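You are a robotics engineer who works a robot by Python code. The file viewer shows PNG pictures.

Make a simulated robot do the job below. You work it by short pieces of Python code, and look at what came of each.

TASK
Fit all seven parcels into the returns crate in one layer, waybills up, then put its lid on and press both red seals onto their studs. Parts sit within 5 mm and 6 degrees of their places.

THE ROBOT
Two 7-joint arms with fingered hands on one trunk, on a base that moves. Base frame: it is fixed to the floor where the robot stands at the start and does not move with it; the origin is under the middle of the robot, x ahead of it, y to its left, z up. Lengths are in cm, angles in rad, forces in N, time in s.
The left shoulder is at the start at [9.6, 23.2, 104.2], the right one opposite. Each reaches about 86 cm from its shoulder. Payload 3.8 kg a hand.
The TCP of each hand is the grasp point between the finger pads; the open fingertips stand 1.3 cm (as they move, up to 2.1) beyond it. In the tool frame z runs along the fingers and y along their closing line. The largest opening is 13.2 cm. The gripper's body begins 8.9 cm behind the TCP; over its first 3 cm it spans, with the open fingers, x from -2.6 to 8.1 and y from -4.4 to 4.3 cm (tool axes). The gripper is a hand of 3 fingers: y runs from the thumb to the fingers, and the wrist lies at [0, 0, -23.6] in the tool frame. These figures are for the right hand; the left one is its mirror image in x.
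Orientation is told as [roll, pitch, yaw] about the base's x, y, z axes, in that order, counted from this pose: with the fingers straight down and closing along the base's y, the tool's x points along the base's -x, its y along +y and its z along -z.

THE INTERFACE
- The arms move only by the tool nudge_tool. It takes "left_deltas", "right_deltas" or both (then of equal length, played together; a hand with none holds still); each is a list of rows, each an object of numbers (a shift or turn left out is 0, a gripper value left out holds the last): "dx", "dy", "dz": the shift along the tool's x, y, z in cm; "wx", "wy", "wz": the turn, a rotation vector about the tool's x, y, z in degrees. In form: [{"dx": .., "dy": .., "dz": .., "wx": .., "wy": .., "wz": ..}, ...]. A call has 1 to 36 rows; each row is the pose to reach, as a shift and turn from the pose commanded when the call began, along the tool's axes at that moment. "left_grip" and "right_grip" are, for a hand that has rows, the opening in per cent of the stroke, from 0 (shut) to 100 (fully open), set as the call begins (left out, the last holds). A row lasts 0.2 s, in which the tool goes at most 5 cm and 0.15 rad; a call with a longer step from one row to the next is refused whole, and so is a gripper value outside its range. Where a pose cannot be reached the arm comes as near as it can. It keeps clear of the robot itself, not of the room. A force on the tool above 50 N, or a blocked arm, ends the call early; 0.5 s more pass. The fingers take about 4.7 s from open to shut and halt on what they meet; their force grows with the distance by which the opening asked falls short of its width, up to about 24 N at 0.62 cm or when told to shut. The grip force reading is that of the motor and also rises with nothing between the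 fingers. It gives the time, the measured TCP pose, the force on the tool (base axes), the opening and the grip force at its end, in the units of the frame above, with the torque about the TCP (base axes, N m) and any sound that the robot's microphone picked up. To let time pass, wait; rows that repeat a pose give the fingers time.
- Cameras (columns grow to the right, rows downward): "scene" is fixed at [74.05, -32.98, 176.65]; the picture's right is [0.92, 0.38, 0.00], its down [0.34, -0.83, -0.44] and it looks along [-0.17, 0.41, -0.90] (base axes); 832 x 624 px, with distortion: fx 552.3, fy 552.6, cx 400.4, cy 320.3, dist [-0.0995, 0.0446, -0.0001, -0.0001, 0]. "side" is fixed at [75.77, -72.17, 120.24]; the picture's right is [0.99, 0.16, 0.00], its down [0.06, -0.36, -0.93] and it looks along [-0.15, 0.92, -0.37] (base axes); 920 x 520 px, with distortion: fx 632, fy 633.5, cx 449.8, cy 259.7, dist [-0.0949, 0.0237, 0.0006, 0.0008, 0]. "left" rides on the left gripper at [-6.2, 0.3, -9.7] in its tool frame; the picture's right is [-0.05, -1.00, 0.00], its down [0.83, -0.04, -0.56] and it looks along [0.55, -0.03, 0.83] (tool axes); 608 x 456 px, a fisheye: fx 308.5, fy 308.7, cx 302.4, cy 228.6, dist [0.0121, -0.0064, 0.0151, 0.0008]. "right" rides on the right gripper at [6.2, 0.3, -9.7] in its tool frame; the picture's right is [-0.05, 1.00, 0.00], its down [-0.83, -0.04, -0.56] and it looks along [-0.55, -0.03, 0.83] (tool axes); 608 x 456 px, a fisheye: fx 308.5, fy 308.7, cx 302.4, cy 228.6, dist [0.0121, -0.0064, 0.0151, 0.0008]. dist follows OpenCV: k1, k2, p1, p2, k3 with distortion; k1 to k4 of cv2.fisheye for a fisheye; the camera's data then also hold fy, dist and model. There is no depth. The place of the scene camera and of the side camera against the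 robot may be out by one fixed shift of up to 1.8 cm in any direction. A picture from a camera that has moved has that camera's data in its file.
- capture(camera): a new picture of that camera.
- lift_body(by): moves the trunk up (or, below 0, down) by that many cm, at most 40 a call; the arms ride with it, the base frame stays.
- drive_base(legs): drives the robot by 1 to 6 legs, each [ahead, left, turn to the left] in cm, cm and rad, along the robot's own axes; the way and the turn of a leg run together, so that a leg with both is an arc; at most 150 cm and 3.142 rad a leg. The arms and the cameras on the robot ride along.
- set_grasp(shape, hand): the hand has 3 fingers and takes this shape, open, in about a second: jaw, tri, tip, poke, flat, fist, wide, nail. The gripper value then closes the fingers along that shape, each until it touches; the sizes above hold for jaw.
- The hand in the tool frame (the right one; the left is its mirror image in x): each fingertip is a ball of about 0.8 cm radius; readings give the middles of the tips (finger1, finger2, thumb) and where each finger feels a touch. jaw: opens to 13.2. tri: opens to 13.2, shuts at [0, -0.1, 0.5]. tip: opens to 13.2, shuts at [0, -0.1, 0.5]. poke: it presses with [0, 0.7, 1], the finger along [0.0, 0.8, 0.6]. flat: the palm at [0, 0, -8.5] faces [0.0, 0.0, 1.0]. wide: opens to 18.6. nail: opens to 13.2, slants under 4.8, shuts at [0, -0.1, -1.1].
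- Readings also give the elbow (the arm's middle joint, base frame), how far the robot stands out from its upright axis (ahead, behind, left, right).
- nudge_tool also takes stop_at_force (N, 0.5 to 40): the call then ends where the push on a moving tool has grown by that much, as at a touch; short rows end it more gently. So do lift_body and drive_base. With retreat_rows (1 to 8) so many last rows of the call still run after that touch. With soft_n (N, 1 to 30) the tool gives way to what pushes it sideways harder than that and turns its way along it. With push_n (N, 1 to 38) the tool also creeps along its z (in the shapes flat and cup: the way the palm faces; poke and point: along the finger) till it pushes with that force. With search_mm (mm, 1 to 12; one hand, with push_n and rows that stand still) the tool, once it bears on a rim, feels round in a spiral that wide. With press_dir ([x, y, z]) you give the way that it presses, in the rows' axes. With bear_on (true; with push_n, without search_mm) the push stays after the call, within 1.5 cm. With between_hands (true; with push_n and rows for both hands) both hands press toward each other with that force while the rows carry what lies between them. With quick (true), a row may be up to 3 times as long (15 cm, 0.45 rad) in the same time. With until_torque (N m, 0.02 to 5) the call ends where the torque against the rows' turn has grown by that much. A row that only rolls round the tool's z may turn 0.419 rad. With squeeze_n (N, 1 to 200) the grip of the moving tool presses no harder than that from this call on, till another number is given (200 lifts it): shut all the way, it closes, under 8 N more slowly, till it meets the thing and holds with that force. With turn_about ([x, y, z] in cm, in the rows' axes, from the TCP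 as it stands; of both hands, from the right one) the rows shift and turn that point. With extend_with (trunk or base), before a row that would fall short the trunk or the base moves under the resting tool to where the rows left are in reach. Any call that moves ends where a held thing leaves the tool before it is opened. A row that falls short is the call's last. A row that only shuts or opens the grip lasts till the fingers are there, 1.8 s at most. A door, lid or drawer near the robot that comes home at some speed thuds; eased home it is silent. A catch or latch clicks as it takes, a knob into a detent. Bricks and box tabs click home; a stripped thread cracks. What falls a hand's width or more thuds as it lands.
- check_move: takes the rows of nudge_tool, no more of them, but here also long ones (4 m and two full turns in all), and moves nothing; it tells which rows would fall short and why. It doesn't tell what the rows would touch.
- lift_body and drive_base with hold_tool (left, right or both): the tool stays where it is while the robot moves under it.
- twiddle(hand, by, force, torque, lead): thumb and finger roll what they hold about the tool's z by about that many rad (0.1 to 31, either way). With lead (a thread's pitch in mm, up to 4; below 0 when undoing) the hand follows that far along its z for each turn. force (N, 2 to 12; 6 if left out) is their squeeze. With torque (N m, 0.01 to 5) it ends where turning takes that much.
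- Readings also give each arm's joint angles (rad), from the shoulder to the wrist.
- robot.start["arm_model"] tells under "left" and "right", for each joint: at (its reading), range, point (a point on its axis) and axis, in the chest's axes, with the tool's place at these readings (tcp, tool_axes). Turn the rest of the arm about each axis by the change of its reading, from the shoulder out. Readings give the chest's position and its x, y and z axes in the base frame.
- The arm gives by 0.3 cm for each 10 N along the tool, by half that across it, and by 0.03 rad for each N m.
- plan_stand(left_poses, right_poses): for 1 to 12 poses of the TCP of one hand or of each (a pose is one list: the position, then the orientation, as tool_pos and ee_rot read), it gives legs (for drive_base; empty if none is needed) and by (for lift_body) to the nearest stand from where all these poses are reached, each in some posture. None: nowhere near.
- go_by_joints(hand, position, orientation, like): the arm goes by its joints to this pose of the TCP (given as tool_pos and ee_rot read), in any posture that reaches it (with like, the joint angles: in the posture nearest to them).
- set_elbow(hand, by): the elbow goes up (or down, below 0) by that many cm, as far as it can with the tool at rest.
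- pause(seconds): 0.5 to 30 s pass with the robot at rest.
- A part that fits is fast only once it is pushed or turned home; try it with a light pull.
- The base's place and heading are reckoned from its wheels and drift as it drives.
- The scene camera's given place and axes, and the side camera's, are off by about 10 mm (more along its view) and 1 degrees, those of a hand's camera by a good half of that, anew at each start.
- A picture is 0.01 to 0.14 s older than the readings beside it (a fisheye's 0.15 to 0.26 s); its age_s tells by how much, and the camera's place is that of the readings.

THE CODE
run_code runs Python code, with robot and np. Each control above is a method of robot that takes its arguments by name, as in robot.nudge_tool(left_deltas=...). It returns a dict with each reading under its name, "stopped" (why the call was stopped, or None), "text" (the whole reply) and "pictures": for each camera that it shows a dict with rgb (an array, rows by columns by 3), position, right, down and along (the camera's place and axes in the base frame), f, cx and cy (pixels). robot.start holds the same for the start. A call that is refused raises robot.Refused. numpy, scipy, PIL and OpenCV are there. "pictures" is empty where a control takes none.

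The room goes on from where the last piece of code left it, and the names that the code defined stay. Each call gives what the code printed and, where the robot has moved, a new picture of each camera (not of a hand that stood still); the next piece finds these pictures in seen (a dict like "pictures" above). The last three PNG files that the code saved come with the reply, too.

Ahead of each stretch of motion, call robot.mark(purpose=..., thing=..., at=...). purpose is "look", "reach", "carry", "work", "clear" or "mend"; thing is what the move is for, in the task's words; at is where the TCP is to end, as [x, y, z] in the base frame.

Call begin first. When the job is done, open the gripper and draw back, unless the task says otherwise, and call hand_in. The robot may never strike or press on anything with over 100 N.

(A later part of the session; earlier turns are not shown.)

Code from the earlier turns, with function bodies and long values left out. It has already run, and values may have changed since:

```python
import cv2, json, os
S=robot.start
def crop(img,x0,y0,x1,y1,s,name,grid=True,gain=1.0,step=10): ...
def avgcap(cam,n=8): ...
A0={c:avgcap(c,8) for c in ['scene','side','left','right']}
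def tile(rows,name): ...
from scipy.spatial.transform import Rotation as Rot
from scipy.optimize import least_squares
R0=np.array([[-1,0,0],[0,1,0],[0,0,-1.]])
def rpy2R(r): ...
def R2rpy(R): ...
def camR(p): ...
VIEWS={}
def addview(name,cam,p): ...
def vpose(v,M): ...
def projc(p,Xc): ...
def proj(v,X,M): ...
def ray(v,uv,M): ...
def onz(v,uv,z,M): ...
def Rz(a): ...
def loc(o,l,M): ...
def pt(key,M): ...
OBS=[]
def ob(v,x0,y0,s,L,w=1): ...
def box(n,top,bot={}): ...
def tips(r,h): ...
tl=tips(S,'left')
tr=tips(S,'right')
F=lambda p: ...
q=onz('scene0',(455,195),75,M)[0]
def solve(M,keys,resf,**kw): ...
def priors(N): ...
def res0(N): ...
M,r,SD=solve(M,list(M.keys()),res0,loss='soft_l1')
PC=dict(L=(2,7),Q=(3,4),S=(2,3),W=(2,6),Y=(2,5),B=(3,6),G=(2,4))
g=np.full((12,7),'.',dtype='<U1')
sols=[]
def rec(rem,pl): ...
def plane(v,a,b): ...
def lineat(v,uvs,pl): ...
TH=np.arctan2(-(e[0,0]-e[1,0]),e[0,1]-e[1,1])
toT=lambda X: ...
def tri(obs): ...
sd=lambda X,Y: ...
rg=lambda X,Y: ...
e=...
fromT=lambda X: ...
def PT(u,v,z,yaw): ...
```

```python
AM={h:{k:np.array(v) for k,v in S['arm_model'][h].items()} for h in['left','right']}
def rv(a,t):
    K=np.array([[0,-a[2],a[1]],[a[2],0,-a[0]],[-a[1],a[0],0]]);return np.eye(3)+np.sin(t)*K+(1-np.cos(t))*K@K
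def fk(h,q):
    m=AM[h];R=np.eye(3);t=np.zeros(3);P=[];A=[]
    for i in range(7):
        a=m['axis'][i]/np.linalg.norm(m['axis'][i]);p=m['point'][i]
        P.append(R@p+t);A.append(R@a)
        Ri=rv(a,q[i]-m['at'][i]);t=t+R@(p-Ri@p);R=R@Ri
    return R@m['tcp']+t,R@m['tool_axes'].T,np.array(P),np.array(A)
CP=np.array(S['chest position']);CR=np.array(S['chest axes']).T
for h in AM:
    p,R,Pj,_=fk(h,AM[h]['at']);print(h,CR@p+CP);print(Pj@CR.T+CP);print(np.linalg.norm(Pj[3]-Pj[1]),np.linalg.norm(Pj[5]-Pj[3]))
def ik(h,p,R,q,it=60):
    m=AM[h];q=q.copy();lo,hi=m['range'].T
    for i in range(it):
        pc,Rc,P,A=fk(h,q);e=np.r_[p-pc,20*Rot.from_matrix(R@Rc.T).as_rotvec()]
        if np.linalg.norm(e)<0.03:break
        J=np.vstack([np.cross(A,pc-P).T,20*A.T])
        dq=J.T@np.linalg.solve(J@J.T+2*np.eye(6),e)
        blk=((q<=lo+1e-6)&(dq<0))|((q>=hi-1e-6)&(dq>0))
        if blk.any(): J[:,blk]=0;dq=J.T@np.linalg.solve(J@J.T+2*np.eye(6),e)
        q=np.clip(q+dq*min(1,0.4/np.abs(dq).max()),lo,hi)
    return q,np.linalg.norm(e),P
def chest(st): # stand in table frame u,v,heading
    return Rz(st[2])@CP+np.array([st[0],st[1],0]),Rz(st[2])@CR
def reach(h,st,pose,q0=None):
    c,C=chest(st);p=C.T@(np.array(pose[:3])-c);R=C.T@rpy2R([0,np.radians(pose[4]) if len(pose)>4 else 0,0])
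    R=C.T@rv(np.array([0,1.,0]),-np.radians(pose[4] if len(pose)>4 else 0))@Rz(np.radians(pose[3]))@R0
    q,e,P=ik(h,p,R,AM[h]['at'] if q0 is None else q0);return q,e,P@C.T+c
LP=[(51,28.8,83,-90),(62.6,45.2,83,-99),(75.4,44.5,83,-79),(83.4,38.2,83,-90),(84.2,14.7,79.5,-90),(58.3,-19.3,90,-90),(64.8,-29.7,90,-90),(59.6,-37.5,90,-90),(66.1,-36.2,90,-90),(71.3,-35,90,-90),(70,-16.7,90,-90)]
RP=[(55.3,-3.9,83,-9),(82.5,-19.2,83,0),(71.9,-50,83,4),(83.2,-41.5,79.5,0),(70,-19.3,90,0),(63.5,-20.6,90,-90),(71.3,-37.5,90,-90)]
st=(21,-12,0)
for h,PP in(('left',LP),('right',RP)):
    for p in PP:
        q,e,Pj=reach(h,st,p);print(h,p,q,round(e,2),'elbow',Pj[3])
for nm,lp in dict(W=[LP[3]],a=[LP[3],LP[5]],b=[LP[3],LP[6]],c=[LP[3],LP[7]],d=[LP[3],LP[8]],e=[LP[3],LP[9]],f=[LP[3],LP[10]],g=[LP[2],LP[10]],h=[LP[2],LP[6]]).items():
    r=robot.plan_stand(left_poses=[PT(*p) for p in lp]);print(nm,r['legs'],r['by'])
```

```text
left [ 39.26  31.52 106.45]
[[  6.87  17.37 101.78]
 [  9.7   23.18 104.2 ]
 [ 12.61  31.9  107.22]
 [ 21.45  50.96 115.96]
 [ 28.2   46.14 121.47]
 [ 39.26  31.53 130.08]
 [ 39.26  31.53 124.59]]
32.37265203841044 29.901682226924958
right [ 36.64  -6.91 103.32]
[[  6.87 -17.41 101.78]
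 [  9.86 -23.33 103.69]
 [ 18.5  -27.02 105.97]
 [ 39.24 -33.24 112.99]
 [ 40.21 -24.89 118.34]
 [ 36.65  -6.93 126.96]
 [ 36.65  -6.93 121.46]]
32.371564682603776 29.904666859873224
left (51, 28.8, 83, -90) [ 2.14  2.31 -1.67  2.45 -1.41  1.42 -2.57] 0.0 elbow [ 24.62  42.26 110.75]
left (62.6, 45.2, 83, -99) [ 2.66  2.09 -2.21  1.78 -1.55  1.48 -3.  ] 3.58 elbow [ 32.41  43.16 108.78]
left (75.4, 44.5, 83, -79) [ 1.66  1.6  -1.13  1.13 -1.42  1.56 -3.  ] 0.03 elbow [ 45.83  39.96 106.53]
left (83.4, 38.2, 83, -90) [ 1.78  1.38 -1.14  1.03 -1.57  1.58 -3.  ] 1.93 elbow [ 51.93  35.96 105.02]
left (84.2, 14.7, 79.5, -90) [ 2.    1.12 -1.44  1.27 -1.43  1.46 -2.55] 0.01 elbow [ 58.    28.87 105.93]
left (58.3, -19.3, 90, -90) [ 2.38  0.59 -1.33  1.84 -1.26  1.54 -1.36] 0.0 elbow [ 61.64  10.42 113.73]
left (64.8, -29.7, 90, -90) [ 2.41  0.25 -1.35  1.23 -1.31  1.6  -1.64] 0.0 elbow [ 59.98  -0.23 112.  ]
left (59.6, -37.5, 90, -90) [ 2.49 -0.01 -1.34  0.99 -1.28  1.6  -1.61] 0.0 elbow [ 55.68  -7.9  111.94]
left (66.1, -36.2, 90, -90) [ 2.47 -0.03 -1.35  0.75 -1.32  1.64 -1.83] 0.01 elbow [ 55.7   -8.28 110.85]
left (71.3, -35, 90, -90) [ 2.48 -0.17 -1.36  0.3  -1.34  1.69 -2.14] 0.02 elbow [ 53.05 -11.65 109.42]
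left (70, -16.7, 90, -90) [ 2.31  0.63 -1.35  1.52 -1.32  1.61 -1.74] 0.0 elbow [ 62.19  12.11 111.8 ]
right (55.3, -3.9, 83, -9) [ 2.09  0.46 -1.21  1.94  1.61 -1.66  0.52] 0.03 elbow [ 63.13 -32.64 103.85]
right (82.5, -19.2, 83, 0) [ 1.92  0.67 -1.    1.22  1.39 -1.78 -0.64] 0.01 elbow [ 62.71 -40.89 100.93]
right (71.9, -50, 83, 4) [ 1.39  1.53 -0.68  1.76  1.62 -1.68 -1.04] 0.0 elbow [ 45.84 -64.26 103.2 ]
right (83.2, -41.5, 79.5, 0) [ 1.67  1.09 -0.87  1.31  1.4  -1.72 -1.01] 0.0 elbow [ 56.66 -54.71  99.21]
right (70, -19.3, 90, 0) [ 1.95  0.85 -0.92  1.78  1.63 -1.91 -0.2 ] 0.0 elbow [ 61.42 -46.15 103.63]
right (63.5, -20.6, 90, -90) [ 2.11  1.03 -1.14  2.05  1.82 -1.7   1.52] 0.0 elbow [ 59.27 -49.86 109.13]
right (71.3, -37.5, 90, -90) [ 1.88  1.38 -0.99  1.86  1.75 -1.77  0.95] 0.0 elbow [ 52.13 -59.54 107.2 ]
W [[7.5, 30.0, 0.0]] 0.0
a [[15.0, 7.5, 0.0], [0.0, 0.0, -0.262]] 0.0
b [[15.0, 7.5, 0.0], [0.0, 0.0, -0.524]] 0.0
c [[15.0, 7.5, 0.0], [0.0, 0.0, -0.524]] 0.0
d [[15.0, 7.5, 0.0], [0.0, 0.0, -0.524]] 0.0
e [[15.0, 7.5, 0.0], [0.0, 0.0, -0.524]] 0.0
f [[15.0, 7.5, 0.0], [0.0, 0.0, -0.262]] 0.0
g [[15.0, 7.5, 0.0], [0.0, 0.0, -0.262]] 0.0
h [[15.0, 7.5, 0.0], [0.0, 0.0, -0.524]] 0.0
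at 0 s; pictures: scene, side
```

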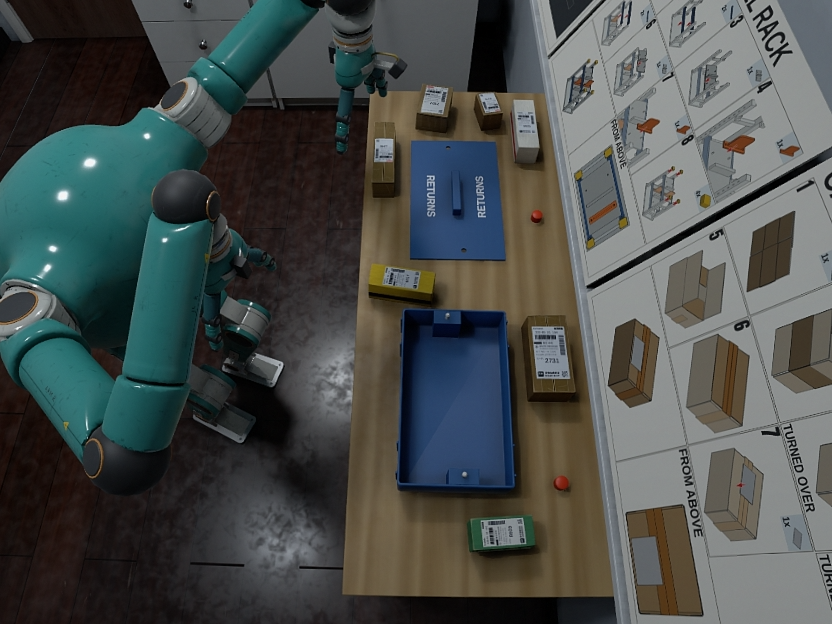

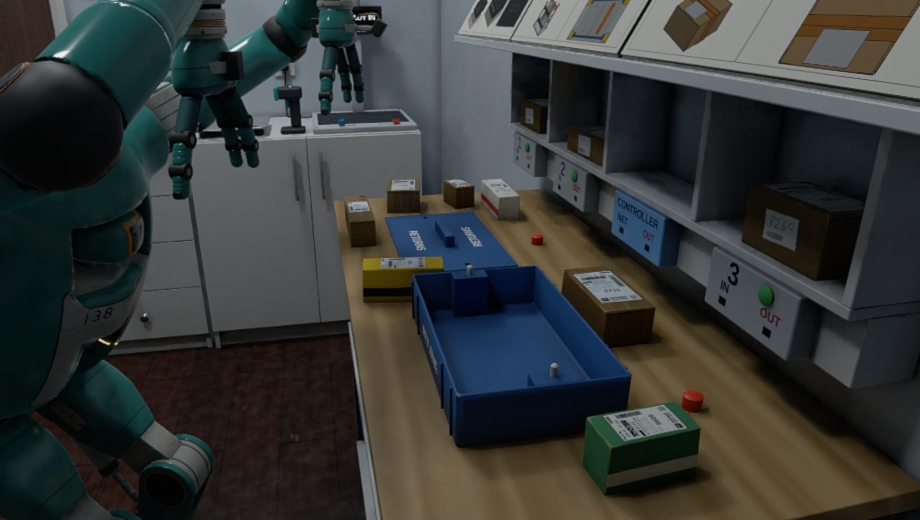

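```python
from scipy.spatial.transform import Slerp
def TR(yaw,tilt=0): return rv(np.array([0,1.,0]),-np.radians(tilt))@Rz(np.radians(yaw))@R0   # table frame; tilt>0: wrist leans toward robot
print(TR(0,20)[:,2])
def rowsfrom(p0,Rc,poses):
    out=[]
    for p,R in poses:
        d=Rc.T@(p-p0);w=np.degrees(Rot.from_matrix(Rc.T@R).as_rotvec())
        out.append(dict(dx=float(d[0]),dy=float(d[1]),dz=float(d[2]),wx=float(w[0]),wy=float(w[1]),wz=float(w[2])))
    return out
def dry(st,Lw,Rw):
    kw={}
    n=max(len(Lw),len(Rw))
    for h,W in(('left',Lw),('right',Rw)):
        W=list(W)+[W[-1]]*(n-len(W))
        ps=[(Rz(-st[2])@(np.array(w[:3])-[st[0],st[1],0]),Rz(-st[2])@TR(*w[3:])) for w in W]
        kw[h+'_deltas']=rowsfrom(np.array(S[h+'_tool_pos']),rpy2R(S[h+'_ee_rot']),ps)
    return robot.check_move(**kw)['text']
Rpark=[(58,-45,97,0),(52,-68,95,0)]
for st in[(21,-12,0),(21,-14,0),(21,-12,-0.12)]:
    print(st)
    print(' picks',dry(st,[(55,25,95,45),(51,28.8,83,90),(62.6,45.2,83,90),(75.4,44.5,83,100),(83.4,38.2,82,179),(84.2,14.7,79.5,179)],Rpark))
    print(' s1',dry(st,[(58,20,95,45),(60,0,92,0),(58.3,-19.3,91,0),(58.3,-19.3,84,0),(64.8,-29.7,91,0),(64.8,-29.7,83.5,0),(59.6,-37.5,91,0),(59.6,-37.5,85,0),(66.1,-36.2,91,90),(66.1,-36.2,83,90)],Rpark))
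    print(' s2',dry(st,[(58,20,95,45),(60,0,92,0),(63.5,-18,91,90),(63.5,-18,83,90),(64.8,-24.5,91,0),(64.8,-24.5,83.5,0),(71.3,-35,90,0),(71.3,-35,85,0),(64.8,-27,89,90)],Rpark))
    print(' right',dry(st,[(55,30,100,0)],[(55.3,-3.9,91,-9),(55.3,-3.9,83,-9),(63.5,-20.6,91,-90),(63.5,-20.6,83,-90),(82.5,-19.2,82,0),(70,-19.3,90,0),(71.9,-50,83,4),(71.3,-37.5,91,-90),(83.2,-41.5,79.5,0),(66,-41.3,88,0)]))
```

```text
[ 0.34  0.   -0.94]
(21, -12, 0)
 picks every row is in reach
left fingertips at the last pose, as now bent (base frame): [[61.9, 19.3, 79.1], [64.3, 19.2, 79.1], [63.4, 34.2, 79.2]]
right fingertips at the last pose, as now bent (base frame): [[29.8, -48.6, 94.5], [32.2, -48.6, 94.5], [31.0, -63.5, 94.6]]
 s1 every row is in reach
left fingertips at the last pose, as now bent (base frame): [[37.7, -23.0, 82.6], [37.7, -25.4, 82.6], [52.6, -24.2, 82.7]]
right fingertips at the last pose, as now bent (base frame): [[29.8, -48.6, 94.5], [32.2, -48.6, 94.5], [31.0, -63.5, 94.6]]
 s2 every row is in reach
left fingertips at the last pose, as now bent (base frame): [[36.4, -13.8, 88.6], [36.4, -16.2, 88.6], [51.3, -15.0, 88.7]]
right fingertips at the last pose, as now bent (base frame): [[29.8, -48.6, 94.5], [32.2, -48.6, 94.5], [31.0, -63.5, 94.6]]
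 right every row is in reach
left fingertips at the last pose, as now bent (base frame): [[35.2, 49.4, 99.5], [32.8, 49.4, 99.5], [34.0, 34.5, 99.7]]
right fingertips at the last pose, as now bent (base frame): [[43.9, -21.9, 87.5], [46.3, -21.9, 87.5], [45.1, -36.8, 87.6]]
(21, -14, 0)
 picks every row is in reach
left fingertips at the last pose, as now bent (base frame): [[61.9, 21.3, 79.1], [64.3, 21.2, 79.1], [63.4, 36.2, 79.2]]
right fingertips at the last pose, as now bent (base frame): [[29.8, -46.6, 94.5], [32.2, -46.6, 94.5], [31.0, -61.5, 94.6]]
 s1 every row is in reach
left fingertips at the last pose, as now bent (base frame): [[37.7, -21.0, 82.6], [37.7, -23.4, 82.6], [52.6, -22.2, 82.7]]
right fingertips at the last pose, as now bent (base frame): [[29.8, -46.6, 94.5], [32.2, -46.6, 94.5], [31.0, -61.5, 94.6]]
 s2 every row is in reach
left fingertips at the last pose, as now bent (base frame): [[36.4, -11.8, 88.6], [36.4, -14.2, 88.6], [51.3, -13.0, 88.7]]
right fingertips at the last pose, as now bent (base frame): [[29.8, -46.6, 94.5], [32.2, -46.6, 94.5], [31.0, -61.5, 94.6]]
 right every row is in reach
left fingertips at the last pose, as now bent (base frame): [[35.2, 51.4, 99.5], [32.8, 51.4, 99.5], [34.0, 36.5, 99.7]]
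right fingertips at the last pose, as now bent (base frame): [[43.9, -19.9, 87.5], [46.3, -19.9, 87.5], [45.1, -34.8, 87.6]]
(21, -12, -0.12)
 picks left hand would fall short: row 5, 6 (row 5: joint 7 at its end (1 is at the shoulder); short by 3.6 cm and 1.728 rad; another posture of the arm reaches the last pose; with extend_with the robot looks for a place from which the rows are in reach)
left fingertips at the last pose, as now bent (base frame): [[59.1, 26.5, 79.1], [61.5, 26.8, 79.1], [58.8, 41.5, 79.1]]
right fingertips at the last pose, as now bent (base frame): [[35.4, -44.7, 94.5], [37.8, -44.4, 94.5], [38.4, -59.3, 94.6]]
 s1 every row is in reach
left fingertips at the last pose, as now bent (base frame): [[40.1, -18.3, 82.6], [40.4, -20.7, 82.6], [55.1, -17.8, 82.7]]
right fingertips at the last pose, as now bent (base frame): [[35.4, -44.7, 94.5], [37.8, -44.4, 94.5], [38.4, -59.3, 94.6]]
 s2 every row is in reach
left fingertips at the last pose, as now bent (base frame): [[37.8, -9.4, 88.6], [38.1, -11.7, 88.6], [52.7, -8.8, 88.7]]
right fingertips at the last pose, as now bent (base frame): [[35.4, -44.7, 94.5], [37.8, -44.4, 94.5], [38.4, -59.3, 94.6]]
 right every row is in reach
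left fingertips at the last pose, as now bent (base frame): [[29.1, 53.3, 99.5], [26.7, 53.0, 99.5], [29.7, 38.3, 99.7]]
right fingertips at the last pose, as now bent (base frame): [[46.2, -16.5, 87.5], [48.6, -16.2, 87.5], [49.1, -31.2, 87.6]]
at 0 s; pictures: scene, side
```

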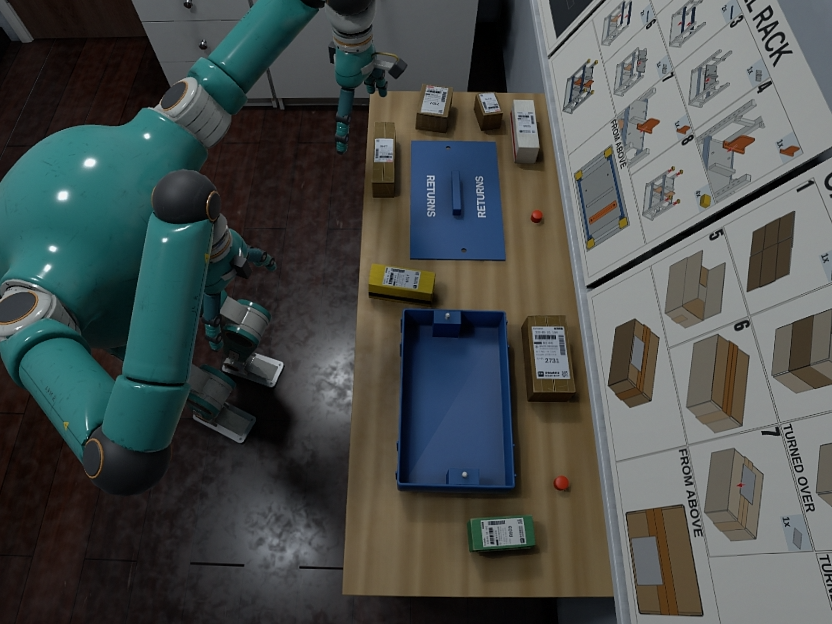

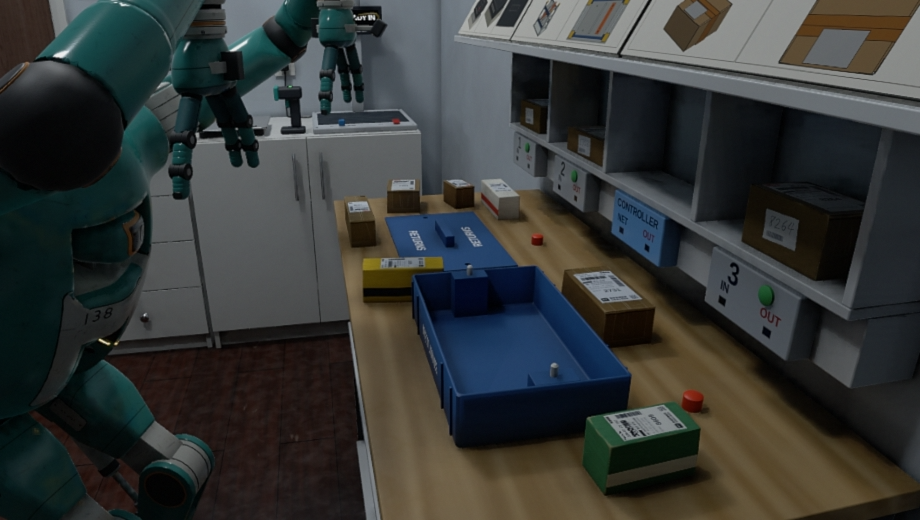

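```python
LAST=S
def show(r,h=None):
    print('t',r.get('time_s'),'stopped',r['stopped'])
    for k,v in r.items():
        if k in('text','pictures','stopped','time_s','stands out','chest axes','trunk travel left (down, up)','robot x, y, heading'):continue
        if h and k.startswith('left' if h=='right' else 'right'):continue
        print('  ',k,v)
robot.mark(purpose='reach',thing='long brown parcel',at=[float(a) for a in fromT([60.1,18.5,106.4])])
r=robot.drive_base(legs=[[23.1,-8.9,0.372]]);LAST=r
print(r['text'])
```

```text
time_s: 6.1
left_tool_pos: [47.96, 38.86, 106.42]
left_ee_rot: [0.0, 0.001, 0.348]
left_ft_force: [-0.5, -0.1, 0.1]
left_wrist_torque: [0.02, -0.01, 0.03]
left_finger_gap: 13.2
left_finger_force: 0.0
left_shape: jaw
left_fingertips: [[-1.26, 7.49, 0.49], [1.25, 7.35, 0.5], [-0.01, -7.56, 0.35]]
left_joint angles: [2.517, 1.702, -1.265, 1.932, -0.991, 2.011, -0.648]
left_elbow: [24.68, 50.94, 115.97]
right_tool_pos: [58.59, 1.77, 103.31]
right_ee_rot: [-0.001, 0.0, 0.347]
right_ft_force: [0.4, 0.6, 0.9]
right_wrist_torque: [0.02, -0.01, 0.0]
right_finger_gap: 13.2
right_finger_force: 0.1
right_shape: jaw
right_fingertips: [[1.14, 7.42, 0.49], [-1.17, 7.42, 0.47], [-0.02, -7.46, 0.46]]
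right_joint angles: [2.246, 0.894, -0.798, 1.977, 2.079, -2.011, 0.197]
right_elbow: [69.92, -22.06, 112.76]
trunk travel left (down, up): [-32.8, 15.4]
robot x, y, heading: [21.78, -4.07, 0.345]
stands out: [47.9, 28.3, 57.9, 40.2]
chest position: [26.67, -2.52, 102.81]
chest axes: [[0.808, 0.2931, -0.5112], [-0.341, 0.9401, 0.0], [0.4805, 0.1743, 0.8595]]
stops so far: 1
stopped in leg 1: the robot was blocked (the scanner: something stands in the base's way); the commanded pose is now the measured one
at 6 s; pictures: scene, right, left, side
```

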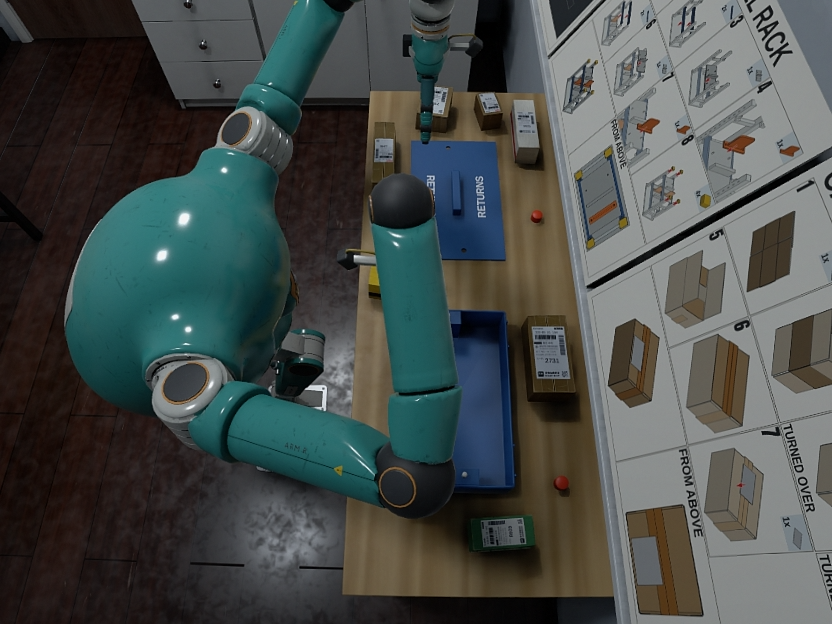

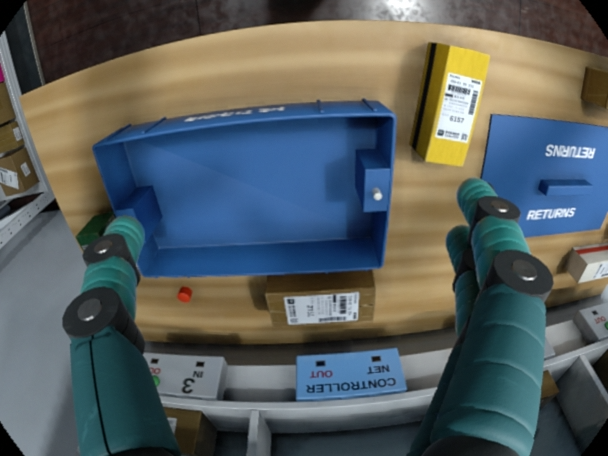

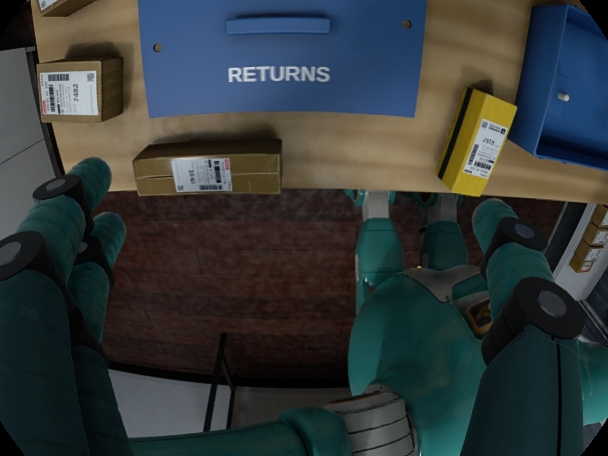

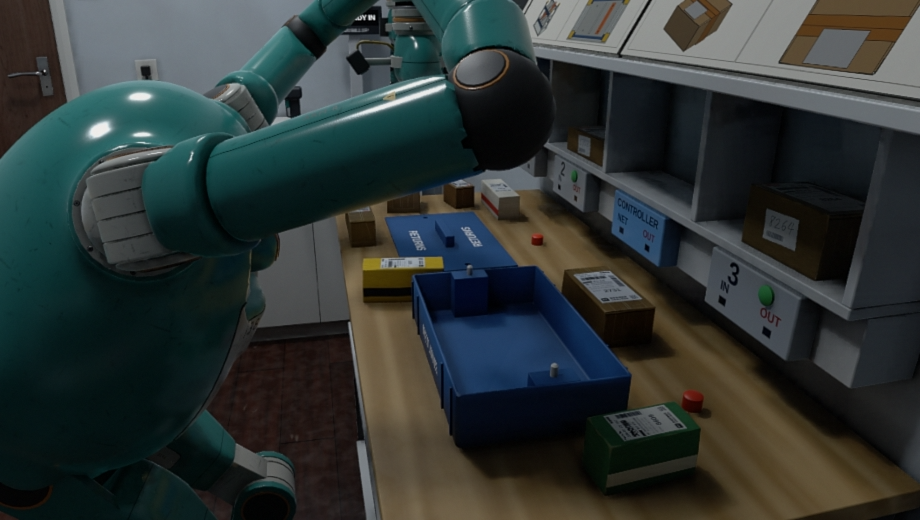

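```python
def T2B(w): return fromT(w[:3]),Rz(TH)@TR(*w[3:])
def cur(h): return np.array(LAST[h+'_tool_pos']),rpy2R(LAST[h+'_ee_rot'])
def dry(Lw=None,Rw=None):
    kw={};n=max(len(Lw or[]),len(Rw or[]))
    for h,W in(('left',Lw),('right',Rw)):
        if W: kw[h+'_deltas']=rowsfrom(*cur(h),[T2B(w) for w in list(W)+[W[-1]]*(n-len(W))])
    return robot.check_move(**kw)['text'].split('\n')[0]
print(' picks',dry([(55,25,95,45),(51,28.8,83,90),(62.6,45.2,83,90),(75.4,44.5,83,100),(83.4,38.2,82,177),(84.2,14.7,79.5,177)],Rpark))
print(' s1',dry([(58,20,95,45),(60,0,92,0),(58.3,-19.3,91,0),(58.3,-19.3,84,0),(64.8,-29.7,91,0),(64.8,-29.7,83.5,0),(59.6,-37.5,91,0),(59.6,-37.5,85,0),(66.1,-36.2,91,90),(66.1,-36.2,83,90)],Rpark))
print(' s2',dry([(58,20,95,45),(60,0,92,0),(63.5,-18,91,90),(63.5,-18,83,90),(64.8,-24.5,91,0),(64.8,-24.5,83.5,0),(71.3,-35,90,0),(71.3,-35,85,0),(64.8,-27,89,90)],Rpark))
print(' right',dry([(55,30,100,0)],[(55.3,-3.9,91,-9),(55.3,-3.9,83,-9),(63.5,-20.6,91,-90),(63.5,-20.6,83,-90),(82.5,-19.2,82,0),(70,-19.3,90,0),(71.9,-50,83,4),(71.3,-37.5,91,-90),(83.2,-41.5,79.5,0),(66,-41.3,88,0)]))
def snap(name,cam,n=6):
    p=avgcap(cam,n);addview(name,cam,p);VIEWS[name]['read']={k:v for k,v in LAST.items() if k!='pictures'};return p
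snap('left1','left');snap('right1','right')
crop(VIEWS['right1']['p']['rgb'],85,30,505,330,3.5,'a.png',gain=1.2,grid=False)
tile([[crop(VIEWS['left1']['p']['rgb'],25,0,345,205,4,None,gain=1.5,grid=False)]],'b.png')
crop(VIEWS['left1']['p']['rgb'],390,0,608,205,4,'c.png',gain=1.5,grid=False)
```

```text
picks every row is in reach
 s1 every row is in reach
 s2 left hand would fall short: row 7, 8 (row 7: the arm is stretched; short by 1.1 cm and 0.0 rad; another posture of the arm reaches the last pose; with extend_with the robot looks for a place from which the rows are in reach)
 right every row is in reach
at 6 s; pictures: scene, side, a.png, b.png, c.png
```

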